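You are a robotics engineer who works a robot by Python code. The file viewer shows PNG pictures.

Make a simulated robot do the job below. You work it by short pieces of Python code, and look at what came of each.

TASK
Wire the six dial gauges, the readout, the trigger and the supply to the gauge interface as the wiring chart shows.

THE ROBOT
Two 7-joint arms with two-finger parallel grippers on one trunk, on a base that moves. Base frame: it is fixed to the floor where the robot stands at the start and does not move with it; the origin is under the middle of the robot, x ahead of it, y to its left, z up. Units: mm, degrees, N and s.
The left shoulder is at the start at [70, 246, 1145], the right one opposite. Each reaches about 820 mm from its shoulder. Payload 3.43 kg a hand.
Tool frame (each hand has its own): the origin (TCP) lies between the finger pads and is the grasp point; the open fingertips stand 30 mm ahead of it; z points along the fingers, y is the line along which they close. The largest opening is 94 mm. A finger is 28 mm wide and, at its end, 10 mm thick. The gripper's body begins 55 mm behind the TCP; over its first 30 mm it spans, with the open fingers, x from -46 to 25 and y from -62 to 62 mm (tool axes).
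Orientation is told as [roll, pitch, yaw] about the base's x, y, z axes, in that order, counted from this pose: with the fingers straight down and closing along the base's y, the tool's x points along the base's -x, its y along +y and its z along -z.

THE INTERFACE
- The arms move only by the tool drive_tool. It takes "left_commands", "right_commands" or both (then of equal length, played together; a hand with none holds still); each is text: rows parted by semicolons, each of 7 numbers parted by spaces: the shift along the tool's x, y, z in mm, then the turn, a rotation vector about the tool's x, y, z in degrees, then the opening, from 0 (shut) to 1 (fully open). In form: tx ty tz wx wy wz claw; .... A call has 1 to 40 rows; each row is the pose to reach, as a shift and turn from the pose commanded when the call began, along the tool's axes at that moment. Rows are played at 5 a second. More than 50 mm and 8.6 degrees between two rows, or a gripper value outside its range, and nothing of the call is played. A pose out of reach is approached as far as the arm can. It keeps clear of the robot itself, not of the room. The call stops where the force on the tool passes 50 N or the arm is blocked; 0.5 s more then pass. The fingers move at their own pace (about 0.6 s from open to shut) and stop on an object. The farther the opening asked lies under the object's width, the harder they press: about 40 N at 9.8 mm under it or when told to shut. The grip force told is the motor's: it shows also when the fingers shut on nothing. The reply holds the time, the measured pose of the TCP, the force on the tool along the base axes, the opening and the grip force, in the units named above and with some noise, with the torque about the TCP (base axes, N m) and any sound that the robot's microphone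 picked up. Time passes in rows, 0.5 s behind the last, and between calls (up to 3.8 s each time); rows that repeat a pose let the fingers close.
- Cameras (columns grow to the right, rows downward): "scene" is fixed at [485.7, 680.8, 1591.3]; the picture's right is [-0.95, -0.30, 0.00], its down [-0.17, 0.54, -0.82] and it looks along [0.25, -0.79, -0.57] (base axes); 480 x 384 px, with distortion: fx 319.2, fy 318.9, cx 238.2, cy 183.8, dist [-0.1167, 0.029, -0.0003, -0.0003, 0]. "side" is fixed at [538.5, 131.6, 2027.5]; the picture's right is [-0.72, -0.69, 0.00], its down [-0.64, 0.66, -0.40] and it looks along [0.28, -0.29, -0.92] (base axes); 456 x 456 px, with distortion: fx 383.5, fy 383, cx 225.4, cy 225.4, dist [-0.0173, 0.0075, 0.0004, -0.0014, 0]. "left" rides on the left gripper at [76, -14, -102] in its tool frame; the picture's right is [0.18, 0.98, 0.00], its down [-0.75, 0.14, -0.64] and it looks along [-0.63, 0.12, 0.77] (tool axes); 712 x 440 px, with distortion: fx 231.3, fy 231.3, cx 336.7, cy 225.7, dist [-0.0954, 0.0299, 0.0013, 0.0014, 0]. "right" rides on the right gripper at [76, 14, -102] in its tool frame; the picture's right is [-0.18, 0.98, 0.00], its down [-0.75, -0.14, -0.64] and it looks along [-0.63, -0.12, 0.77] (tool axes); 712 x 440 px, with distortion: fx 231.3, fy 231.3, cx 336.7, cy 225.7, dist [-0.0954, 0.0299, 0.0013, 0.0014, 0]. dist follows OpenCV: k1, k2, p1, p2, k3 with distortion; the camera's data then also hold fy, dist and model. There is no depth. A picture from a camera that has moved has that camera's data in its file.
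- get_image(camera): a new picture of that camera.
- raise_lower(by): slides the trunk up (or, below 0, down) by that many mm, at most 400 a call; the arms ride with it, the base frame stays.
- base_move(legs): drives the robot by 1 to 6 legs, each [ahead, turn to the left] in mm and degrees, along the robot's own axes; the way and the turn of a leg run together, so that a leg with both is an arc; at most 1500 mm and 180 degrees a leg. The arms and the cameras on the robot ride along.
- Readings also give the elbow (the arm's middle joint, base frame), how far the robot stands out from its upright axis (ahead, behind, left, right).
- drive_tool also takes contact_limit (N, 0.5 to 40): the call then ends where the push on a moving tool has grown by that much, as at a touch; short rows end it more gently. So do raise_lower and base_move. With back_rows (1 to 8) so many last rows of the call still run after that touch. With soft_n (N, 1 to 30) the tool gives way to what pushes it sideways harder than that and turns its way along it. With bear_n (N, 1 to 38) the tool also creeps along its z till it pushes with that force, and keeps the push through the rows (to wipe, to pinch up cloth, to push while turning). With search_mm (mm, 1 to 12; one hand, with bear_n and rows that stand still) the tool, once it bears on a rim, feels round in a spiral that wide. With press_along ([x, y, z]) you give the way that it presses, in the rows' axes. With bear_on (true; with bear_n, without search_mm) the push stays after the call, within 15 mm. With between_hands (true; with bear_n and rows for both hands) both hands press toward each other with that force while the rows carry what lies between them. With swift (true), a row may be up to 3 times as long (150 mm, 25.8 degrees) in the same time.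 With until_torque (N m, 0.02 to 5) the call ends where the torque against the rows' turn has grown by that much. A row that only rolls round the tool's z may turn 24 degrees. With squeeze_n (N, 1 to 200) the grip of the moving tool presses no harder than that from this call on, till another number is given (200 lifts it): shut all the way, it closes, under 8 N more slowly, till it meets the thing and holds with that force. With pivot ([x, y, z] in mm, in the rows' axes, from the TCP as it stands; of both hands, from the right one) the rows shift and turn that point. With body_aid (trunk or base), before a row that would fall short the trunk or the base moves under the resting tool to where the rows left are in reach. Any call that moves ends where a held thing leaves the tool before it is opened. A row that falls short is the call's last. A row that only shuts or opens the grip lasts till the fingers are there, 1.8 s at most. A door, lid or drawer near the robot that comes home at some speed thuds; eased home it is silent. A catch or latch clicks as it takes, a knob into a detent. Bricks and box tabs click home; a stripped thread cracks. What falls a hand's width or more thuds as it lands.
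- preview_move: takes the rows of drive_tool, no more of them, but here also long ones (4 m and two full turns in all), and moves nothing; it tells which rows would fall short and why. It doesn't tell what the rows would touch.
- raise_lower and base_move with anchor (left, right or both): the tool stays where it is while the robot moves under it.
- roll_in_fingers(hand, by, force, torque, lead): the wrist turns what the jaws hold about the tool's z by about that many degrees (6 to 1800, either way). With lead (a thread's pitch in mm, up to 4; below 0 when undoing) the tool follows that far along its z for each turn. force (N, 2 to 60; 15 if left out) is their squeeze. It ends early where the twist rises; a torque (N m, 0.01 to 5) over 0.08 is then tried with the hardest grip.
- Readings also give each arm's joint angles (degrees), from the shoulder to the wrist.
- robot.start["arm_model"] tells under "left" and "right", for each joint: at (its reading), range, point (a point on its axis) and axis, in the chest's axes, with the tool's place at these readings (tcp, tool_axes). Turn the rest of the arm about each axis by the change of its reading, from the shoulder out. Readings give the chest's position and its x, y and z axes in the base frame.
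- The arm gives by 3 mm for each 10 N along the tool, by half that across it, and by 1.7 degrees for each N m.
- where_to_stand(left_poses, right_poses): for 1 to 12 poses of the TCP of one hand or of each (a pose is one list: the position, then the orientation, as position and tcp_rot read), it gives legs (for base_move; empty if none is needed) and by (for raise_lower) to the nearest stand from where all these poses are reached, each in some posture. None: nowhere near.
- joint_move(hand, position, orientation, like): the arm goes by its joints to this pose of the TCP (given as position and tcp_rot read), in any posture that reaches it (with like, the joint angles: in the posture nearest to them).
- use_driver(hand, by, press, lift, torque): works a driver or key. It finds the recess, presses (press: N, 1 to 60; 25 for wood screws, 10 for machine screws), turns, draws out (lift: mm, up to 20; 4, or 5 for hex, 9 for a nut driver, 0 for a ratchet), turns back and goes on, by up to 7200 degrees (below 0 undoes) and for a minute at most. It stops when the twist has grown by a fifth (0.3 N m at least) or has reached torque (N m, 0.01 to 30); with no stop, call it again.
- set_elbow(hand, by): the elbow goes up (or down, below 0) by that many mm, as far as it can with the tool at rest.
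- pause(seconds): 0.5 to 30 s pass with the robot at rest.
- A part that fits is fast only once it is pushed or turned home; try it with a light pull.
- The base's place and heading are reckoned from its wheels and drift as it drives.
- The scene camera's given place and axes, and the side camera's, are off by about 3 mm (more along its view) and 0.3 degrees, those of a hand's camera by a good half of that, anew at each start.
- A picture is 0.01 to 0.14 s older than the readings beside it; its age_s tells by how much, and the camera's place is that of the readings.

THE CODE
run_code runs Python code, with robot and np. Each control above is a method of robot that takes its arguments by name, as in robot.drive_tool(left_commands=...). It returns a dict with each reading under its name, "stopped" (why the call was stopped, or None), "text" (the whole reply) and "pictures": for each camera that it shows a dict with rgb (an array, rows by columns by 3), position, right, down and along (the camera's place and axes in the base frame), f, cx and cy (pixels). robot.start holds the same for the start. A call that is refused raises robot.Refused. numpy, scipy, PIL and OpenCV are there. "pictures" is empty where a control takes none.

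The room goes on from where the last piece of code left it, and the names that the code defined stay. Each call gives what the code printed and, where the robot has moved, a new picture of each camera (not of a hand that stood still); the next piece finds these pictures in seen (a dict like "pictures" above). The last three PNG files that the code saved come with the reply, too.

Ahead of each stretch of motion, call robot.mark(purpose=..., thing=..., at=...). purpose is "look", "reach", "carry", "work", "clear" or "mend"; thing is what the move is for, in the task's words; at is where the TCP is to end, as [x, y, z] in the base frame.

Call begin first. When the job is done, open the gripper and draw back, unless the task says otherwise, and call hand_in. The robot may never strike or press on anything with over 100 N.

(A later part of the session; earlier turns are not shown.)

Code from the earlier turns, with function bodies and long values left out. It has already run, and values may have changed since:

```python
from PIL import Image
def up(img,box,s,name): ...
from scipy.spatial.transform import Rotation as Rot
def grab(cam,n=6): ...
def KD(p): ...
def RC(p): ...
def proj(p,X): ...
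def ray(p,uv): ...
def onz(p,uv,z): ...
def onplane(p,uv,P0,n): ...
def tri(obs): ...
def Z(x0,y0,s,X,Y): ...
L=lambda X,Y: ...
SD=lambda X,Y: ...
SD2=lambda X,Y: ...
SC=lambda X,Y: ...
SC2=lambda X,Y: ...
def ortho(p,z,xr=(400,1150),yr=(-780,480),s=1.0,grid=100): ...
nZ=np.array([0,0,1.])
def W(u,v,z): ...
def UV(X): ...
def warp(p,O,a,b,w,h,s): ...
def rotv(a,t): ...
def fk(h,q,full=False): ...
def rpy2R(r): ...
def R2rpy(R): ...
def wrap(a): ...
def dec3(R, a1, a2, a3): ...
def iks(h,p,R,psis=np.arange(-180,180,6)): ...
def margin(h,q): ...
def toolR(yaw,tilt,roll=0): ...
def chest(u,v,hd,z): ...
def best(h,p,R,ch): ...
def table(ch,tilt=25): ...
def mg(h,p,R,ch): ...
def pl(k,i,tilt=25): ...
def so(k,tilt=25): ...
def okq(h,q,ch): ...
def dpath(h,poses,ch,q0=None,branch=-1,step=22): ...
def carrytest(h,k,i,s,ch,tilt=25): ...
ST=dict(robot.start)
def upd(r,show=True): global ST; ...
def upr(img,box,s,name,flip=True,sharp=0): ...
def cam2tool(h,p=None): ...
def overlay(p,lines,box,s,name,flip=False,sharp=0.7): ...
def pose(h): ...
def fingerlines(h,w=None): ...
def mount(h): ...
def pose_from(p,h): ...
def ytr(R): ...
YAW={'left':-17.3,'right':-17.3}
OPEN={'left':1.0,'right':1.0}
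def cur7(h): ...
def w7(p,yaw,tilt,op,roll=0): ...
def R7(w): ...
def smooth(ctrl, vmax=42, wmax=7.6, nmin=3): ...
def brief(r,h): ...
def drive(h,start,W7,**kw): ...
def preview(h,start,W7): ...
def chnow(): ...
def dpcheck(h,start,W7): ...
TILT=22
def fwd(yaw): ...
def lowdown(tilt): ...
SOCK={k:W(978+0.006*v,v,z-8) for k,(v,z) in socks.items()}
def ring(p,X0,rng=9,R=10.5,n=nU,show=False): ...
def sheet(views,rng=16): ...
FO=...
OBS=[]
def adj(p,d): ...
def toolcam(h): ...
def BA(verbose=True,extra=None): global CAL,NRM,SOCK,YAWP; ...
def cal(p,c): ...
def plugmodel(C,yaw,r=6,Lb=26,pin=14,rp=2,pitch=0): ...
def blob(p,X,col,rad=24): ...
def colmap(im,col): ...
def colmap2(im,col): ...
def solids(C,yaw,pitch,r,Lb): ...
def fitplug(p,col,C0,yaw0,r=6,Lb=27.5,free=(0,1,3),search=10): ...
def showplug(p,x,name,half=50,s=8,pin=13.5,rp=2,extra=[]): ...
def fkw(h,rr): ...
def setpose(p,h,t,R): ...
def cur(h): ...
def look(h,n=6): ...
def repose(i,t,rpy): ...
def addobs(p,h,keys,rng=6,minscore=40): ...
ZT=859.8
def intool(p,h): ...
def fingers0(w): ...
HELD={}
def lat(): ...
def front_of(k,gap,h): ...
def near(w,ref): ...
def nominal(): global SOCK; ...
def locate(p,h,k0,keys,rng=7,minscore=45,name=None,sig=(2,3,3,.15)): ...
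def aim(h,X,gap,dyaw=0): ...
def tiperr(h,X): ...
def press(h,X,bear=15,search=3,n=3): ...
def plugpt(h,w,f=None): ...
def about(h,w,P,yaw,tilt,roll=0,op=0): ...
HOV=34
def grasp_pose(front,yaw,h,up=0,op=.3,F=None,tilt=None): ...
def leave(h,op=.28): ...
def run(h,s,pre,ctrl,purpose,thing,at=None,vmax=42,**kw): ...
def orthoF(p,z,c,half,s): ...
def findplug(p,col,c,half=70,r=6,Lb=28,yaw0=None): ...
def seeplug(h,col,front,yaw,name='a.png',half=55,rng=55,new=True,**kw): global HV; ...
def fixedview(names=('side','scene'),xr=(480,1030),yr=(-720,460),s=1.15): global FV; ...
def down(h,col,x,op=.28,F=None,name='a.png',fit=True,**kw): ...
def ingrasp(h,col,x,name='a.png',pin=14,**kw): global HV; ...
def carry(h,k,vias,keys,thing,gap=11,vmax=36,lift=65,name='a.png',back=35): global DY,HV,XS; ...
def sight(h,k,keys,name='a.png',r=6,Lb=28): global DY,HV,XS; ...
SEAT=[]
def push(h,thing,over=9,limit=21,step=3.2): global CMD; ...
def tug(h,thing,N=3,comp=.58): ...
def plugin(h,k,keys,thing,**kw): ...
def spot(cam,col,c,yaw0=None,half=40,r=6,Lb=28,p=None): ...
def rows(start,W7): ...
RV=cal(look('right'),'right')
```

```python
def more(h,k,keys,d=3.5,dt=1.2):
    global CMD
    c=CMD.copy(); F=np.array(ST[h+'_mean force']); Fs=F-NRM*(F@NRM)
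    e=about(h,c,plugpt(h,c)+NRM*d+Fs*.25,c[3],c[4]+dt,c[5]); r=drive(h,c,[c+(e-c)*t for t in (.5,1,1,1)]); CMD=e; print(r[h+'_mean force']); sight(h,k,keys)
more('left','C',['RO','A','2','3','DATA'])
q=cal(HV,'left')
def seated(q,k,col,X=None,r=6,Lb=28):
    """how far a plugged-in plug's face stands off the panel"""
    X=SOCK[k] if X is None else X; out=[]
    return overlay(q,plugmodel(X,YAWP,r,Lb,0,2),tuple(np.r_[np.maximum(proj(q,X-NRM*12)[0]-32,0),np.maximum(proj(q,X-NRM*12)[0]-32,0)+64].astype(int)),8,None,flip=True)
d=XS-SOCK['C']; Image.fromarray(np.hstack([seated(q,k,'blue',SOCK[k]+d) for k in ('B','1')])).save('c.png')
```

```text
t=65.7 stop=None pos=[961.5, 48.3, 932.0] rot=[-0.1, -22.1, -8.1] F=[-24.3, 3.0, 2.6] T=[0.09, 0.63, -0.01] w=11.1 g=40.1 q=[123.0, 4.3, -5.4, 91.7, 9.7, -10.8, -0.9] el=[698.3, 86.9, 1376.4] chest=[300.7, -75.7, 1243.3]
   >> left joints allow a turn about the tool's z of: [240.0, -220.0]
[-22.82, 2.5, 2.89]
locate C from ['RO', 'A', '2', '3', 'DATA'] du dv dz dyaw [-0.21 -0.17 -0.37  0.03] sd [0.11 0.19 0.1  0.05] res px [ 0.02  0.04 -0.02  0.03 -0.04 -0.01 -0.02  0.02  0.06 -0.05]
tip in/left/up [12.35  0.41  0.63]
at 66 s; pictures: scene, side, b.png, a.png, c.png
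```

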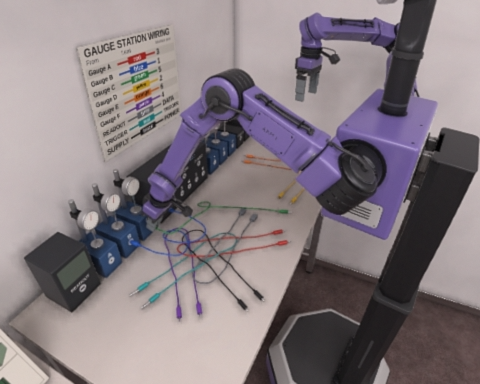

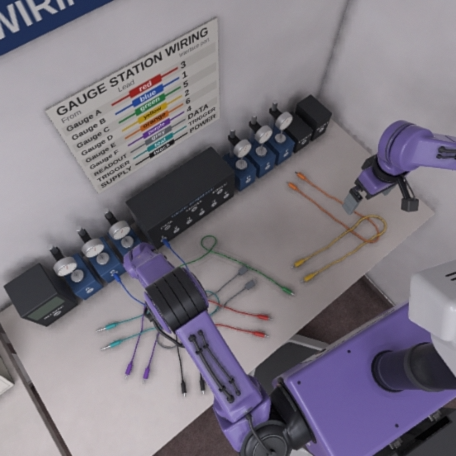

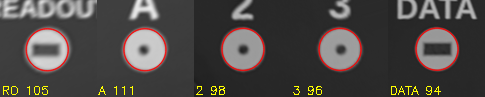

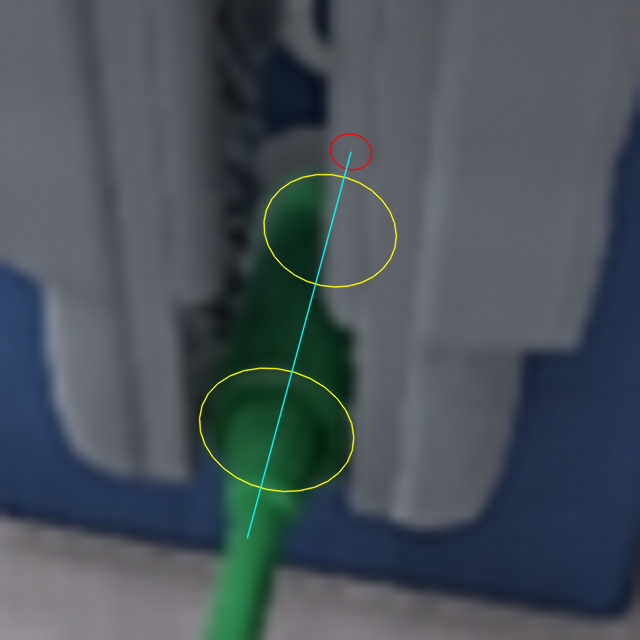

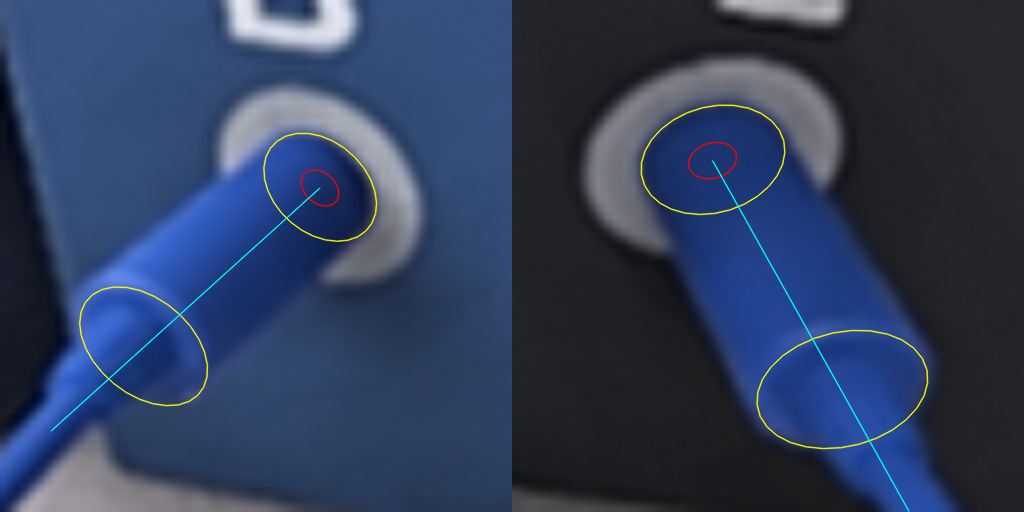

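```python
def plugin(h,k,keys,thing,**kw):
    r,e=push(h,thing,**kw); sight(h,k,keys); e=tiperr(h,XS)
    if e[0]>HELD[h]['pin']-2.2 and 'snap' in r['text']:
        SEAT.append((h,thing,e)); return tug(h,thing)
    print('NOT CONFIRMED')
N=tug('left','green lead plug in gauge C')
if N>1:
    g0=spot('right','green',(595,-210),190,30)
    s,o,u=leave('left'); g=near(grasp_pose(g0[:2],g0[3],'left',HOV,.33),-180)
    ctrl=[o,u,w7(W(860,130,1030),-40,TILT,.33),w7(W(730,-40,1040),-125,TILT,.33),w7(g[:3]+[0,0,55],g[3]+5,TILT,.33),g]
    r=run('left',s,[o],ctrl,'reach','green lead, second plug',at=g[:3]-[0,0,HOV])
    if r: x=seeplug('left','green',g0[:2],g0[3],rng=30)
```

```text
t=66.7 stop=None pos=[961.4, 48.3, 932.1] rot=[-0.1, -22.2, -8.0] F=[5.1, -0.5, -2.4] T=[-0.03, -0.01, 0.0] w=11.2 g=40.1 q=[124.2, 4.2, -5.4, 93.6, 9.4, -9.6, -1.2] el=[698.2, 85.3, 1384.0] chest=[307.3, -76.7, 1244.3]
   >> left joints allow a turn about the tool's z of: [240.0, -220.0]
PULL N 3.0 [ 3.15  0.83 -1.58] depth 12.35 -> [12.3   0.47  0.8 ]
right green score 305 [ 581.69 -209.72  865.8   191.81]
preview 26 rows: every row is in reach
t=73.5 stop=None pos=[608.6, -202.1, 927.5] rot=[-0.3, -22.3, -168.0] F=[0.4, 0.2, 0.4] T=[-0.03, 0.01, -0.01] w=30.3 g=0.1 q=[112.4, 3.4, 45.5, 105.5, -29.0, -46.3, -77.2] el=[707.6, 53.0, 1333.7] chest=[305.1, -76.8, 1244.4]
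   >> left joints allow a turn about the tool's z of: [130.0, -130.0]
landed off by [ 0.97  2.19  0.64  0.07  0.3  -0.28]
plug [ 578.87 -206.99  865.8   189.97    0.      6.     28.  ]
at 74 s; pictures: scene, right, left, side, a.png
```

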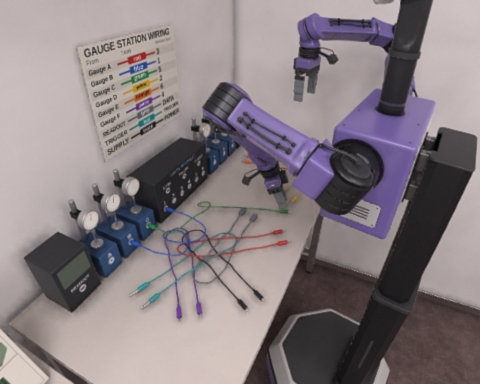

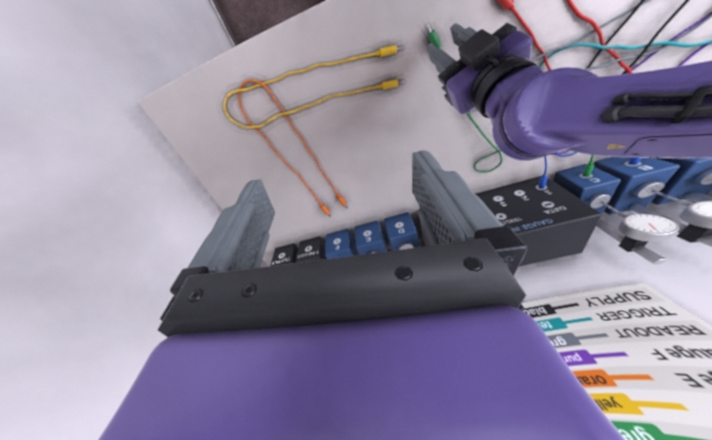

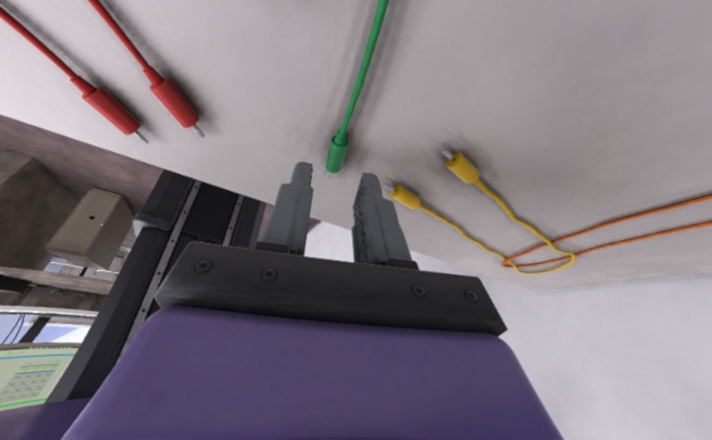

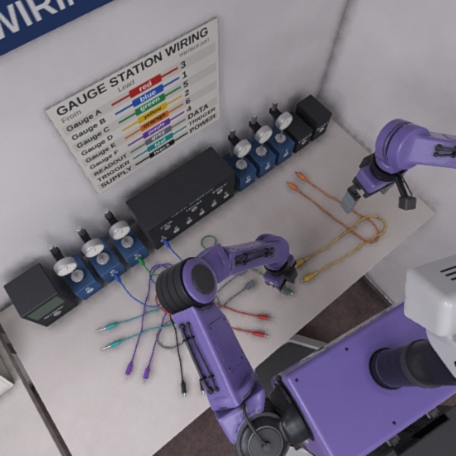

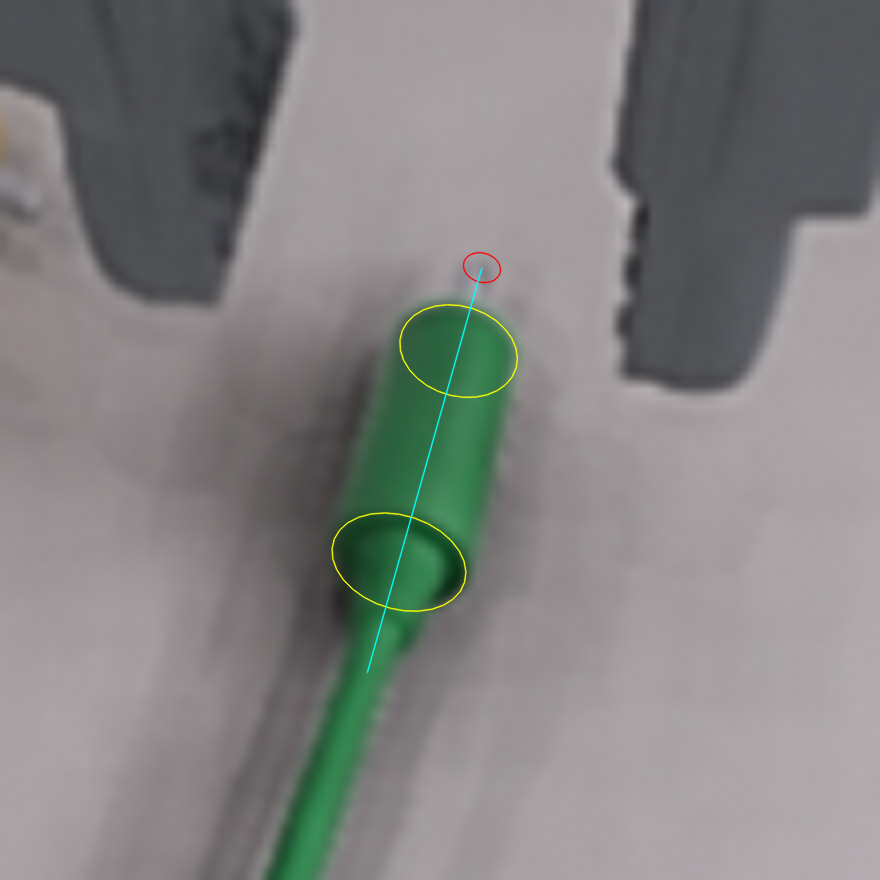

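```python
def good(h): return 25.6<HELD[h]['front']<30
x=down('left','green',x,name='c.png')
if good('left'):
    r=carry('left','5',[(W(720,-200,1010),-120),(W(830,-190,1010),-55),(W(865,-130,985),-15)],['2','3','4','6','D','E','TRIG','PWR'],'green lead plug to port 5')
```

```text
t=76.1 stop=stopped in row 9 (left hand): the force on the tool changed by as much as was asked; the commanded pose now lies on the row's line, as far along as the tool got pos=[603.0, -205.0, 892.6] rot=[0.0, -21.8, -169.7] F=[0.2, 0.2, 0.4] T=[0.02, 0.02, 0.03] w=27.1 g=0.6 q=[108.1, 0.1, 43.4, 102.7, -32.3, -42.9, -78.7] el=[707.2, 37.0, 1313.1] chest=[305.1, -76.7, 1244.4]
   >> left joints allow a turn about the tool's z of: [120.0, -130.0] | stopped in row 9 (left hand): the force on the tool changed by as much as was asked; the commanded pose now lies on the row's line, as far along as the tool got
off [-1.97 -2.6  -0.26  0.33 -0.2   0.  ]
in fingers: front 22.270899471288573 side -1.5784842027288861 dyaw -0.12257638665141712 z off -0.25372450413067327 {'front': np.float64(22.67089947128857), 'pin': 14, 'down': np.float64(27.05372450413069), 'tilt': np.float64(21.800000000000004)}
at 76 s; pictures: scene, left, side, c.png
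```

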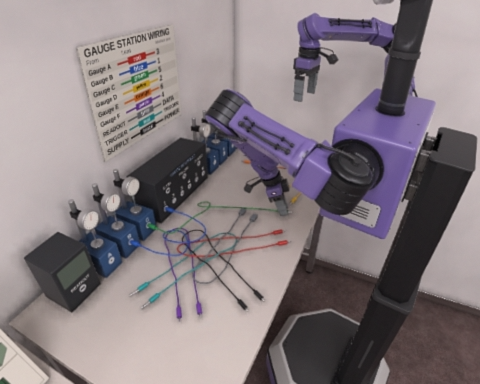

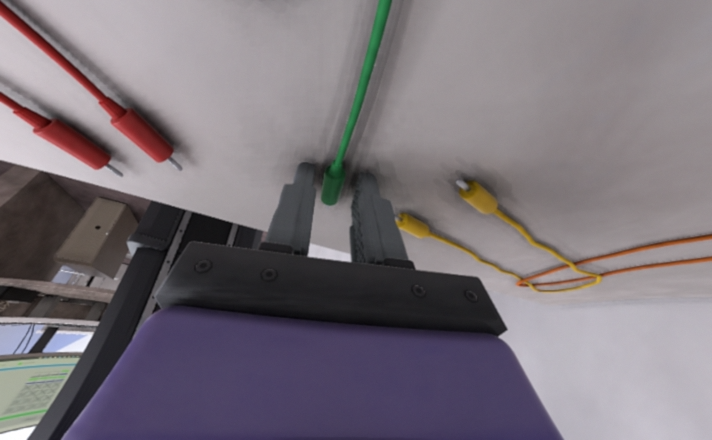

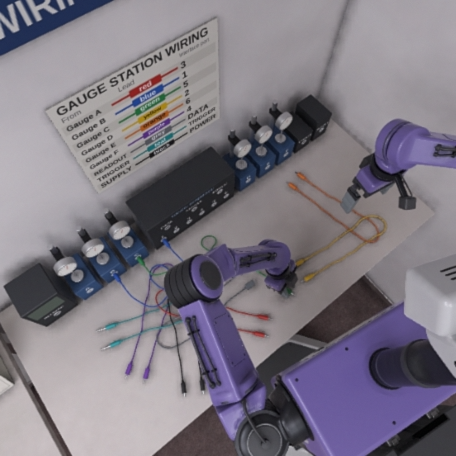

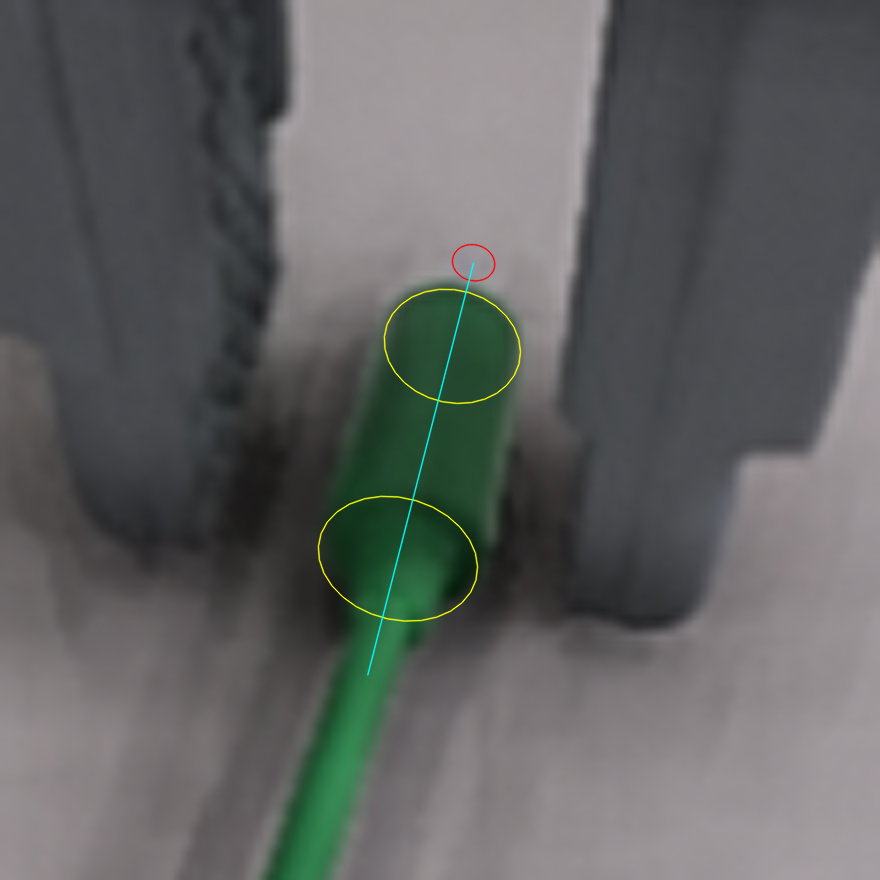

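```python
def ingrasp(h,col,x,name='a.png',pin=14,**kw):
    global HV
    HV=look(h); t,R=HV['tcp']; m=cur7(h); t2=np.r_[t[:2],ZT+lowdown(m[4])]; q=cal(setpose(HV,h,t2,R),h); kw.setdefault('Lb',28)
    x=fitplug(q,col,x[:3],x[3],search=5,**kw); d=x[:3]-t2; f=d@fwd(m[3]); sd=d@np.cross(nZ,fwd(m[3]))
    HELD[h]=dict(front=f+.4,pin=pin,down=lowdown(m[4])-kw.get('r',6),tilt=m[4],r=kw.get('r',6),Lb=kw['Lb']); print('in fingers: front %.1f side %.1f dyaw %.1f z off %.1f'%(f,sd,wrap(x[3]-m[3]),m[2]-lowdown(m[4])-ZT))
    showplug(q,x,name,55,8,pin=pin); return x
def slide(h,back,side=0):
    s=cur7(h); d=-fwd(s[3])*back+np.cross(nZ,fwd(s[3]))*side; path=[]
    for t,dz in [(.5,1.2),(1,1.2),(1,0),(1,-1.5),(1,-3)]:
        w=s.copy(); w[:3]+=d*t+nZ*dz; path.append(w)
    drive(h,s,path,contact_limit=3)
x=ingrasp('left','green',x,name=None)
slide('left',27.6-HELD['left']['front'],-1)
x=ingrasp('left','green',x,name='c.png')
if good('left'):
    r=carry('left','5',[(W(720,-200,1010),-120),(W(830,-190,1010),-55),(W(865,-130,985),-15)],['2','3','4','6','D','E','TRIG','PWR'],'green lead plug to port 5')
```

```text
in fingers: front 22.1 side -1.7 dyaw -0.6 z off -0.3
t=77.8 stop=stopped in row 5 (left hand): the force on the tool changed by as much as was asked; the commanded pose now lies on the row's line, as far along as the tool got pos=[608.8, -202.1, 892.2] rot=[0.0, -21.8, -169.7] F=[-0.2, -0.3, 0.0] T=[0.02, 0.01, 0.0] w=27.1 g=0.0 q=[108.0, 0.8, 43.2, 102.4, -32.1, -43.4, -79.4] el=[711.8, 40.6, 1315.0] chest=[305.1, -76.8, 1244.4]
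   >> left joints allow a turn about the tool's z of: [120.0, -130.0] | stopped in row 5 (left hand): the force on the tool changed by as much as was asked; the commanded pose now lies on the row's line, as far along as the tool got
in fingers: front 27.5 side -0.7 dyaw -1.0 z off -0.7
preview 27 rows: every row is in reach
t=84.5 stop=None pos=[895.2, -244.0, 931.9] rot=[-0.3, -21.9, -8.3] F=[-0.1, 1.0, 0.0] T=[0.0, -0.01, 0.0] w=11.5 g=40.0 q=[110.9, -12.8, 26.6, 69.1, -47.4, -41.5, 84.4] el=[681.1, -14.5, 1319.9] chest=[305.8, -75.9, 1245.3]
   >> left joints allow a turn about the tool's z of: [270.0, -70.0]
landed off by [-1.65 -3.09  0.25 -0.42  0.1  -0.28]
locate 5 from ['2', '3', '4', '6', 'D', 'E'] du dv dz dyaw [ 0.92 -0.03 -0.6   0.03] sd [0.17 0.16 0.12 0.06] res px [ 0.11  0.03  0.12  0.02 -0.72  0.15  0.03 -0.01  0.   -0.05  0.03 -0.12]
tip in/left/up [-13.08  -3.69   0.92]
at 84 s; pictures: scene, left, side, c.png, b.png, a.png
```

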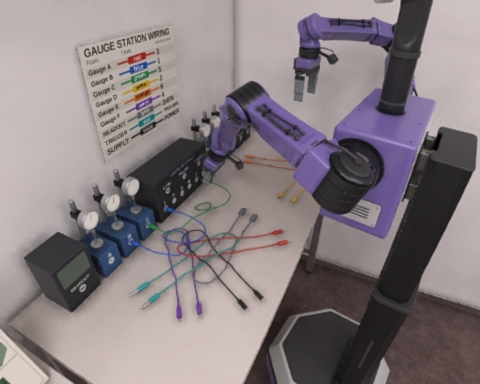

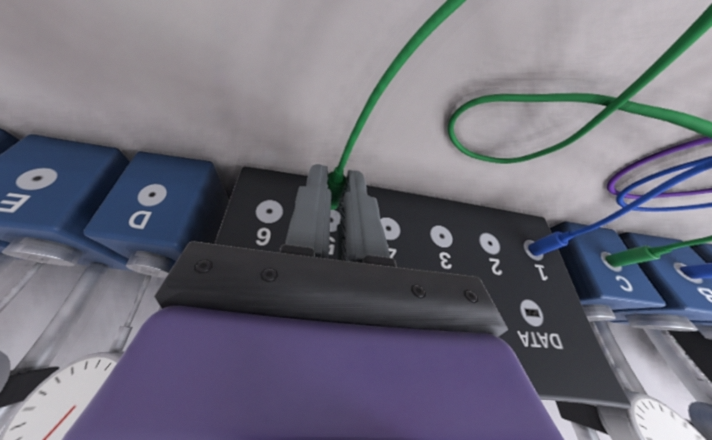

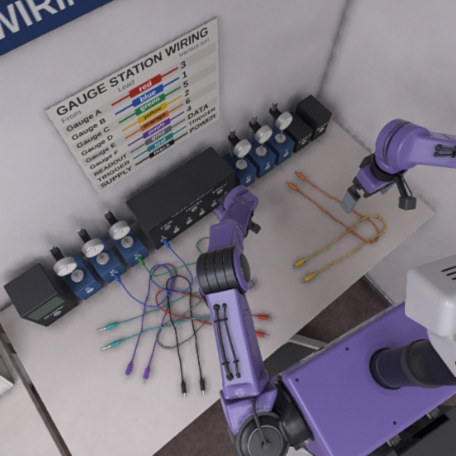

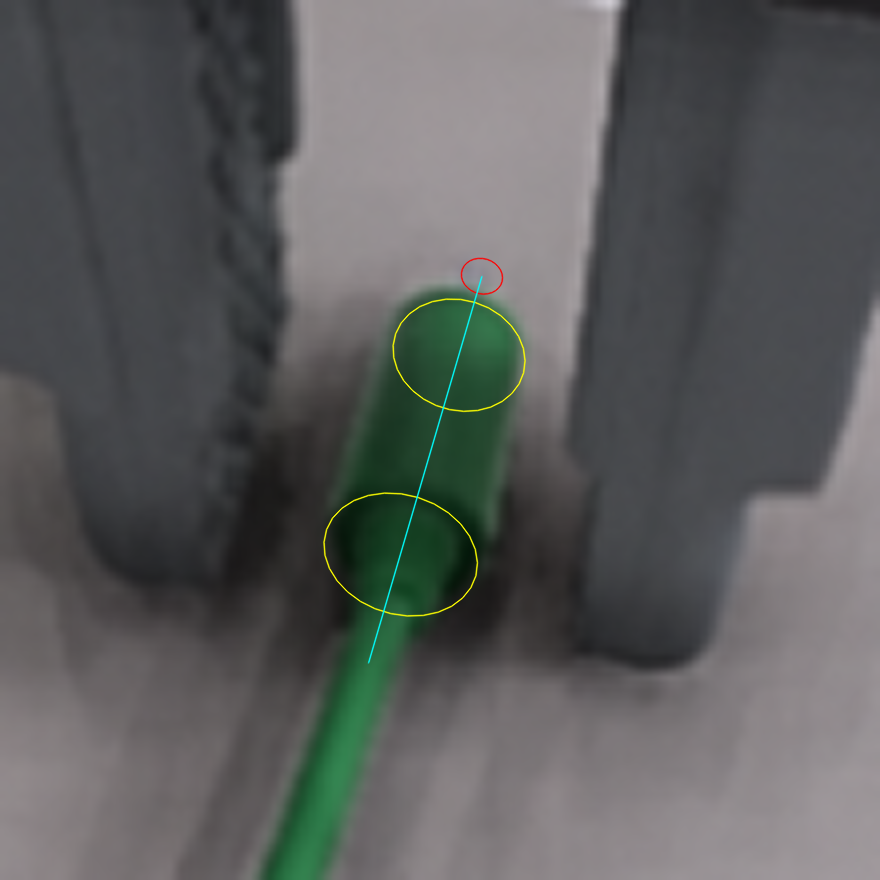

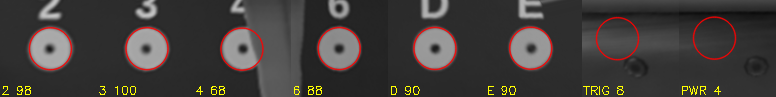

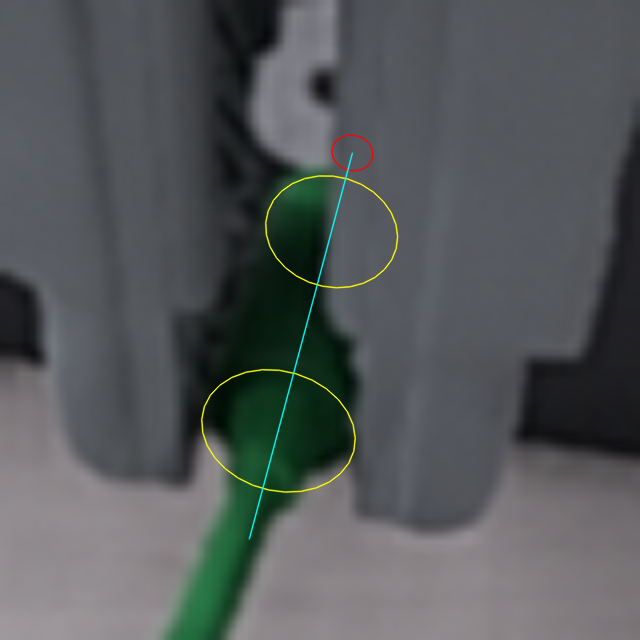

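```python
plugin('left','5',['2','3','6','D','E','DATA'],'green lead plug in port 5')
q=cal(HV,'left'); d=XS-SOCK['5']; Image.fromarray(np.hstack([seated(q,k,'blue',SOCK[k]+d) for k in ('C','1')])).save('c.png')
```

```text
t=87.4 stop=None pos=[921.1, -244.3, 931.5] rot=[0.4, -21.2, -8.0] F=[-19.9, 4.6, 0.2] T=[0.12, 0.41, 0.04] w=11.5 g=40.0 q=[105.2, -11.6, 27.9, 58.9, -43.5, -47.1, 78.1] el=[686.5, -13.6, 1295.3] chest=[301.0, -74.4, 1245.5]
   >> left joints allow a turn about the tool's z of: [260.0, -100.0] | heard: snap
tip in/left/up [12.28  0.33  0.01] mean F [-19.67, 4.52, 0.83]
locate 5 from ['2', '3', '6', 'D', 'DATA'] du dv dz dyaw [ 0.46 -0.15 -0.81  0.11] sd [0.14 0.15 0.11 0.07] res px [ 0.12  0.    0.04  0.01  0.01  0.01 -0.03 -0.04 -0.13  0.02]
tip in/left/up [12.74  0.44  0.23]
t=88.3 stop=None pos=[920.8, -244.0, 931.1] rot=[0.0, -22.0, -8.1] F=[5.1, -3.3, -0.7] T=[-0.07, -0.15, -0.06] w=11.5 g=39.5 q=[107.3, -12.0, 26.8, 62.1, -44.8, -44.4, 79.8] el=[686.1, -13.0, 1301.7] chest=[307.3, -76.0, 1246.1]
   >> left joints allow a turn about the tool's z of: [260.0, -90.0]
PULL N 4.2 [ 3.92 -2.37 -0.18] depth 12.74 -> [12.78  0.34  0.41]
at 88 s; pictures: scene, left, side, b.png, a.png, c.png
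```

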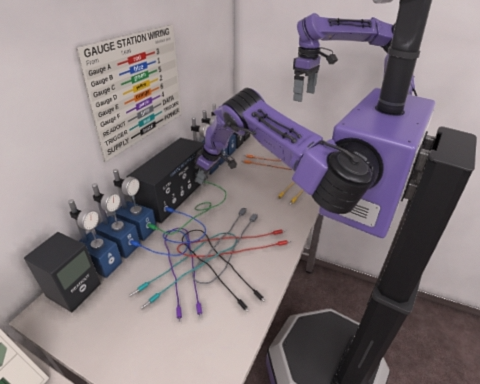

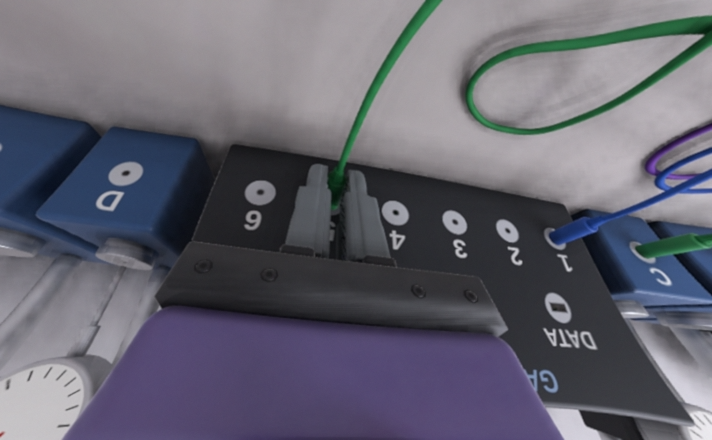

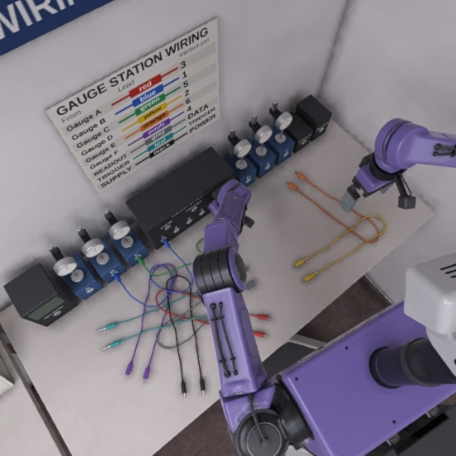

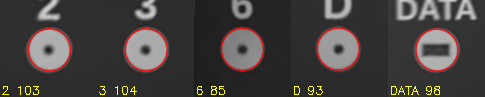

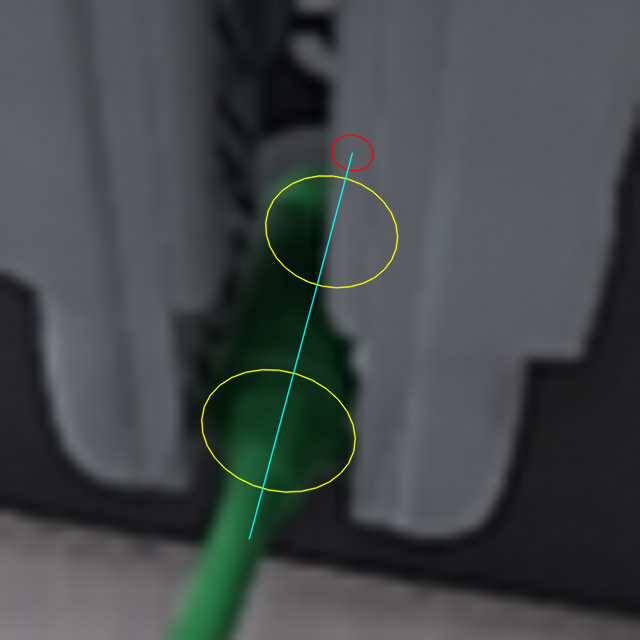

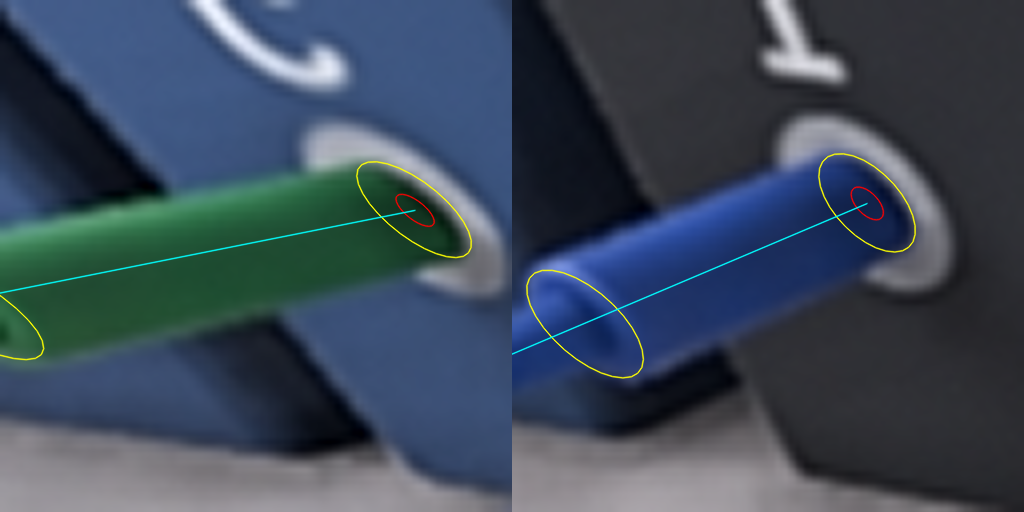

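```python
def resample(P,n):
    P=np.array(P); return np.vstack([P,[P[-1]]*(n-len(P))]) if len(P)<n else P
def drive2(sl,Pl,sr,Pr,purpose,thing,at,**kw):
    n=max(len(Pl),len(Pr)); Pl=resample(Pl,n); Pr=resample(Pr,n); cm=dict(left_commands=rows(sl,Pl),right_commands=rows(sr,Pr))
    t=robot.preview_move(**cm)['text']; print('preview',n,t)
    if t!='every row is in reach': return None
    robot.mark(purpose=purpose,thing=thing,at=[round(float(v),1) for v in at])
    r=robot.drive_tool(**cm,**kw); upd(r,False); brief(r,'left'); brief(r,'right')
    for h,P in (('left',Pl),('right',Pr)):
        OPEN[h]=P[-1][6]
        if not r['stopped']: YAW[h]=P[-1][3]
    return r
o0=spot('right','orange',(825,-497),0,25)
sl,o,u=leave('left'); Pl=[o]+list(smooth([o,u,w7(W(840,-20,1080),-15,TILT,.33),w7(W(660,330,1130),-60,TILT,.33)]))
sr=cur7('right'); g=grasp_pose(o0[:2],o0[3],'right',HOV,.33)
Pr=[sr]*2+list(smooth([sr,w7([690,-470,1150],-8,12,.7),w7(g[:3]+[-15,0,70],g[3],TILT,.36),g],vmax=34))
r=drive2(sl,Pl,sr,Pr,'reach','orange lead, first plug',g[:3]-[0,0,HOV])
if r:
    HV=look('right'); vis=addobs(HV,'right',['5','6','D','E','F','T','S'][1:],minscore=60); Image.fromarray(np.hstack(vis)).save('b.png')
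    x=seeplug('right','orange',o0[:2],o0[3],rng=25,new=False)
```

```text
right orange score 267 [ 831.78 -498.87  865.8     3.87]
preview 18 every row is in reach
t=94.0 stop=None pos=[694.1, 242.7, 1136.1] rot=[-0.2, -21.7, -59.8] F=[-0.2, 0.2, -1.0] T=[-0.01, 0.01, -0.02] w=30.9 g=0.0 q=[139.1, 133.2, 74.2, 138.8, -27.3, -141.9, 27.6] el=[406.3, 391.9, 1106.0] chest=[305.4, -75.9, 1245.1]
   >> left joints allow a turn about the tool's z of: [220.0, -200.0] | right joints allow a turn about the tool's z of: [240.0, -210.0]
t=94.0 stop=None pos=[806.7, -499.7, 925.4] rot=[0.0, -22.0, 3.7] F=[0.1, 0.0, -0.6] T=[0.01, -0.02, 0.01] w=30.8 g=0.0 q=[97.7, 46.5, 55.3, 88.0, -80.1, -47.3, 35.6] el=[447.5, -582.7, 1260.0] chest=[305.4, -75.9, 1245.1]
   >> left joints allow a turn about the tool's z of: [220.0, -200.0] | right joints allow a turn about the tool's z of: [240.0, -210.0]
6 score 86 dv -0.18 dz 0.80; D score 36 dv -0.08 dz -0.22; E score 24 dv -0.41 dz -0.09; F score 7 dv 6.50 dz -3.30; T score 88 dv 0.84 dz 0.86; S score 88 dv 1.36 dz 0.83; 
plug [ 832.08 -498.58  865.8     3.66    0.      6.     28.  ]
at 94 s; pictures: scene, right, left, side, b.png, a.png
```

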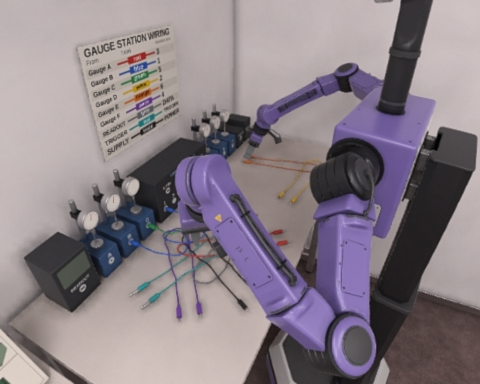

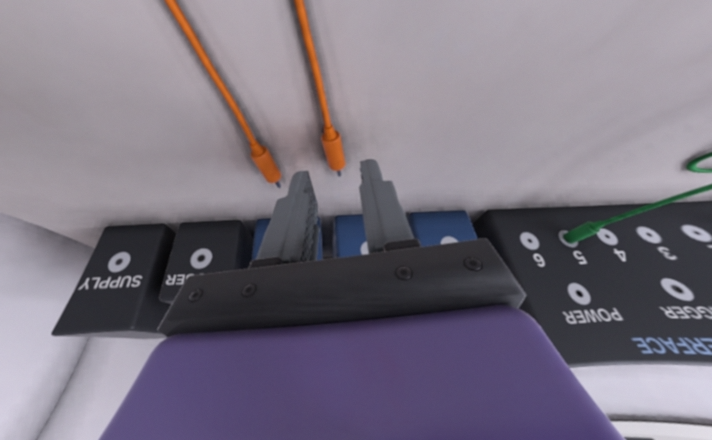

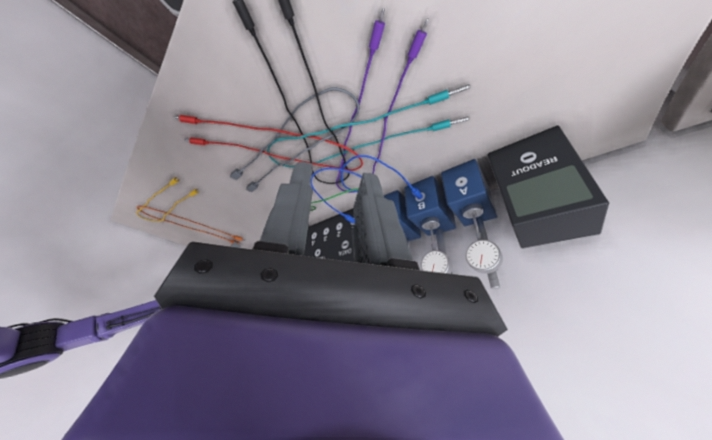

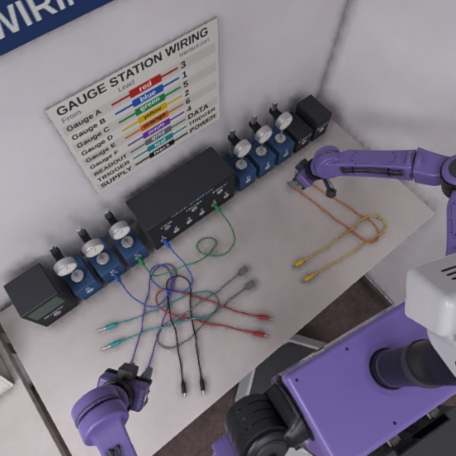

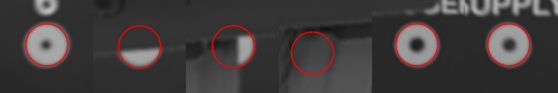

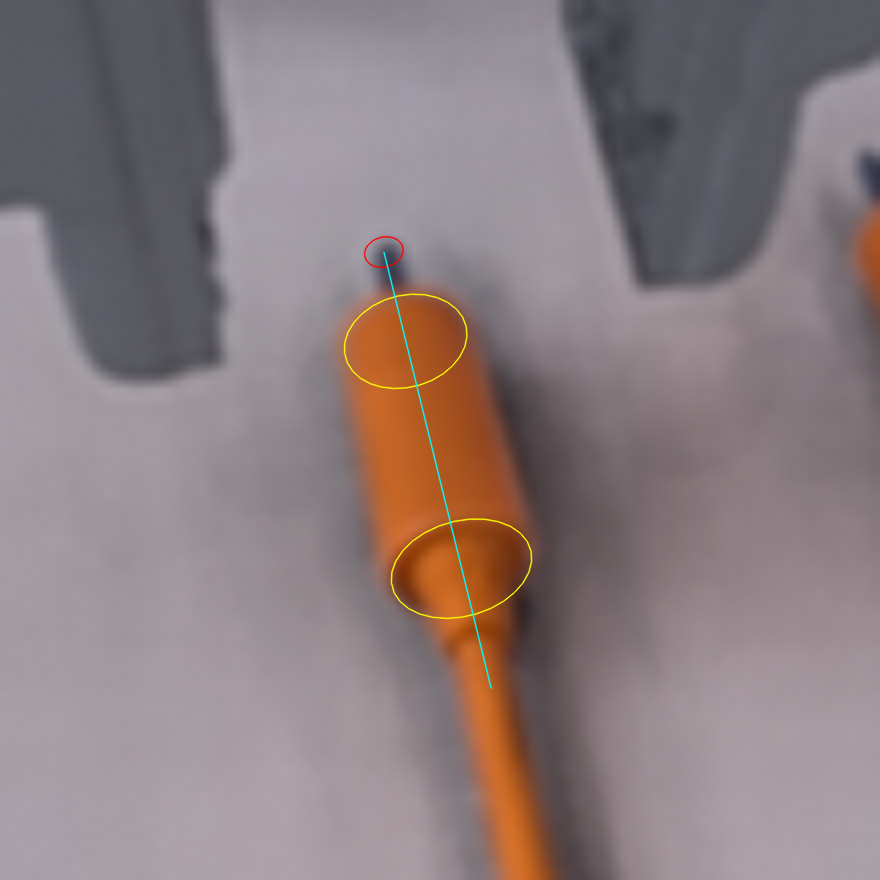

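```python
u_=proj(cal(HV,'right'),x[:3]-fwd(x[3])*12)[0]; bx=(int(u_[0]+55),int(u_[1]+55))
fl=lambda X,Y:(bx[0]-X/8-.5,bx[1]-Y/8-.5)
FO+=[('right',(14,15.4,30),fl(222,362)),('right',(14,-15.4,30),fl(637,290))]
OBS.pop(); addobs(HV,'right',['2','3','6','T','S','PWR','TRIG'],minscore=60); BA(); nominal()
x=seeplug('right','orange',o0[:2],o0[3],rng=25,new=False,name=None)
FRONT=27.0
x=down('right','orange',x,name='c.png')
```

```text
2 score 80 dv -0.16 dz 0.71; 3 score 86 dv -0.09 dz 0.80; 6 score 86 dv -0.18 dz 0.80; T score 88 dv 0.84 dz 0.86; S score 88 dv 1.36 dz 0.83; PWR score 90 dv 0.26 dz 0.66; TRIG score 94 dv 0.50 dz 0.74; 
rms 0.45989538537875446 pan [-3.61 -0.58  2.92  2.91] sd [0.34 0.05 0.43 0.46] stands [4.39 2.11 0.04] finger [-0.12  0.83 -0.13]
left [ 1.62  0.07 -1.1   0.14 -0.09 -0.03]
right [-0.79  0.69  1.48  0.1  -0.1  -0.01]
side [ 0.86 -0.11 -1.03  0.15 -0.03 -0.02]
scene [-0.05  1.36 -4.78  0.15  0.02  0.07]
left sd [0.2  0.29 0.36 0.08 0.06 0.05] right sd [0.19 0.3  0.47 0.07 0.06 0.05]
view [0.31 0.66 0.1  0.05 0.07 0.02]
{'RO': 460.3, 'A': 350.5, 'B': 265.5, 'C': 180.5, '1': 85.7, '2': 35.7, '3': -14.2, '4': -64.0, '5': -114.0, '6': -164.1, 'D': -258.9, 'E': -343.6, 'F': -428.4, 'T': -513.5, 'S': -598.2, 'DATA': 60.8, 'TRIG': -38.9, 'PWR': -138.8}
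layout residual [-0.65 -0.46 -0.5  -0.44 -0.29 -0.26 -0.13  0.02  0.03 -0.09  0.14  0.46  0.62  0.53  0.8  -0.13  0.17  0.19]
plug [ 831.98 -498.56  865.8     3.66    0.      6.     28.  ]
t=96.9 stop=stopped in row 10 (right hand): the force on the tool changed by as much as was asked; the commanded pose now lies on the row's line, as far along as the tool got pos=[802.7, -500.3, 892.8] rot=[0.0, -21.9, 3.6] F=[-0.1, -0.6, 0.4] T=[0.0, -0.03, 0.02] w=27.0 g=0.0 q=[93.0, 45.4, 55.8, 85.4, -83.4, -43.9, 35.3] el=[456.0, -580.0, 1241.8] chest=[304.4, -76.1, 1248.0]
   >> right joints allow a turn about the tool's z of: [250.0, -200.0] | stopped in row 10 (right hand): the force on the tool changed by as much as was asked; the commanded pose now lies on the row's line, as far along as the tool got
off [-2.33 -0.02 -0.06 -0.06 -0.1   0.  ]
in fingers: front 26.8 side 0.3 dyaw -0.1 z off -0.1
at 97 s; pictures: scene, right, side, c.png
```

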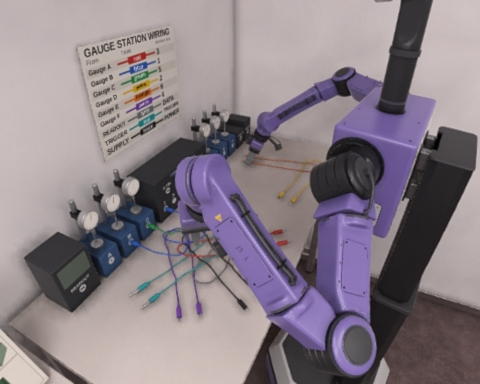

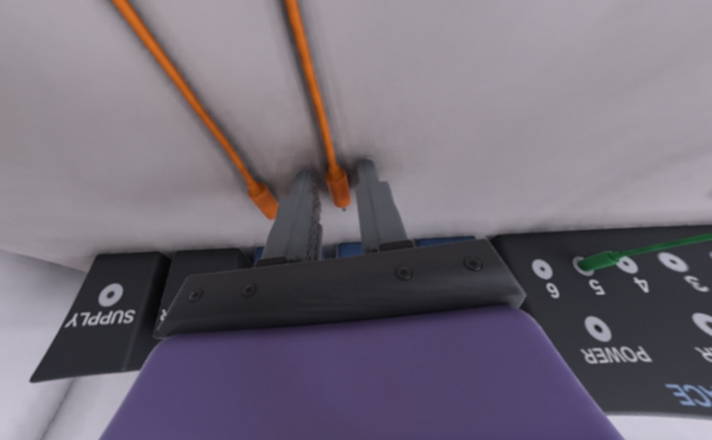

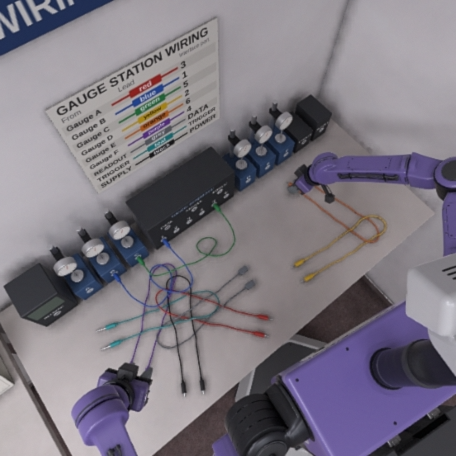

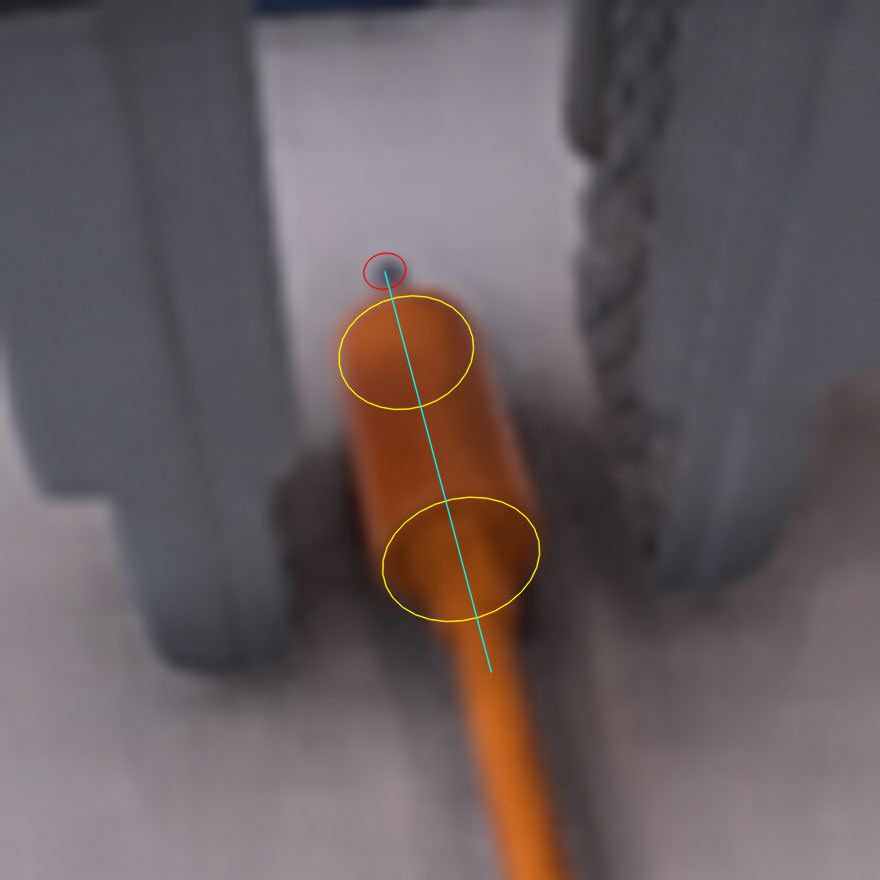

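```python
HELD['right']['front']+=1
r=carry('right','6',[(W(870,-270,960),-4)],['2','3','D','E','F','TRIG','PWR'],'orange lead plug to port 6',lift=55,back=30)
```

```text
preview 11 rows: every row is in reach
t=99.8 stop=None pos=[886.9, -291.3, 930.3] rot=[-0.1, -22.0, -7.5] F=[0.5, 0.0, 0.1] T=[0.05, -0.02, 0.01] w=11.5 g=39.9 q=[94.1, 11.4, 59.0, 72.6, -81.7, -57.7, 74.3] el=[566.5, -447.5, 1255.0] chest=[304.5, -76.3, 1248.3]
   >> right joints allow a turn about the tool's z of: [100.0, -240.0]
landed off by [-2.63 -1.03 -1.68  0.44  0.1  -0.09]
locate 6 from ['2', '3', 'D', 'E', 'F', 'TRIG'] du dv dz dyaw [ 0.1  -0.92 -1.48  0.01] sd [0.13 0.17 0.11 0.05] res px [ 0.09 -0.01  0.08  0.04  0.05 -0.01  0.01 -0.03 -0.03 -0.03 -0.19  0.02]
tip in/left/up [-13.52  -0.18  -0.12]
at 100 s; pictures: scene, right, side, b.png, a.png
```

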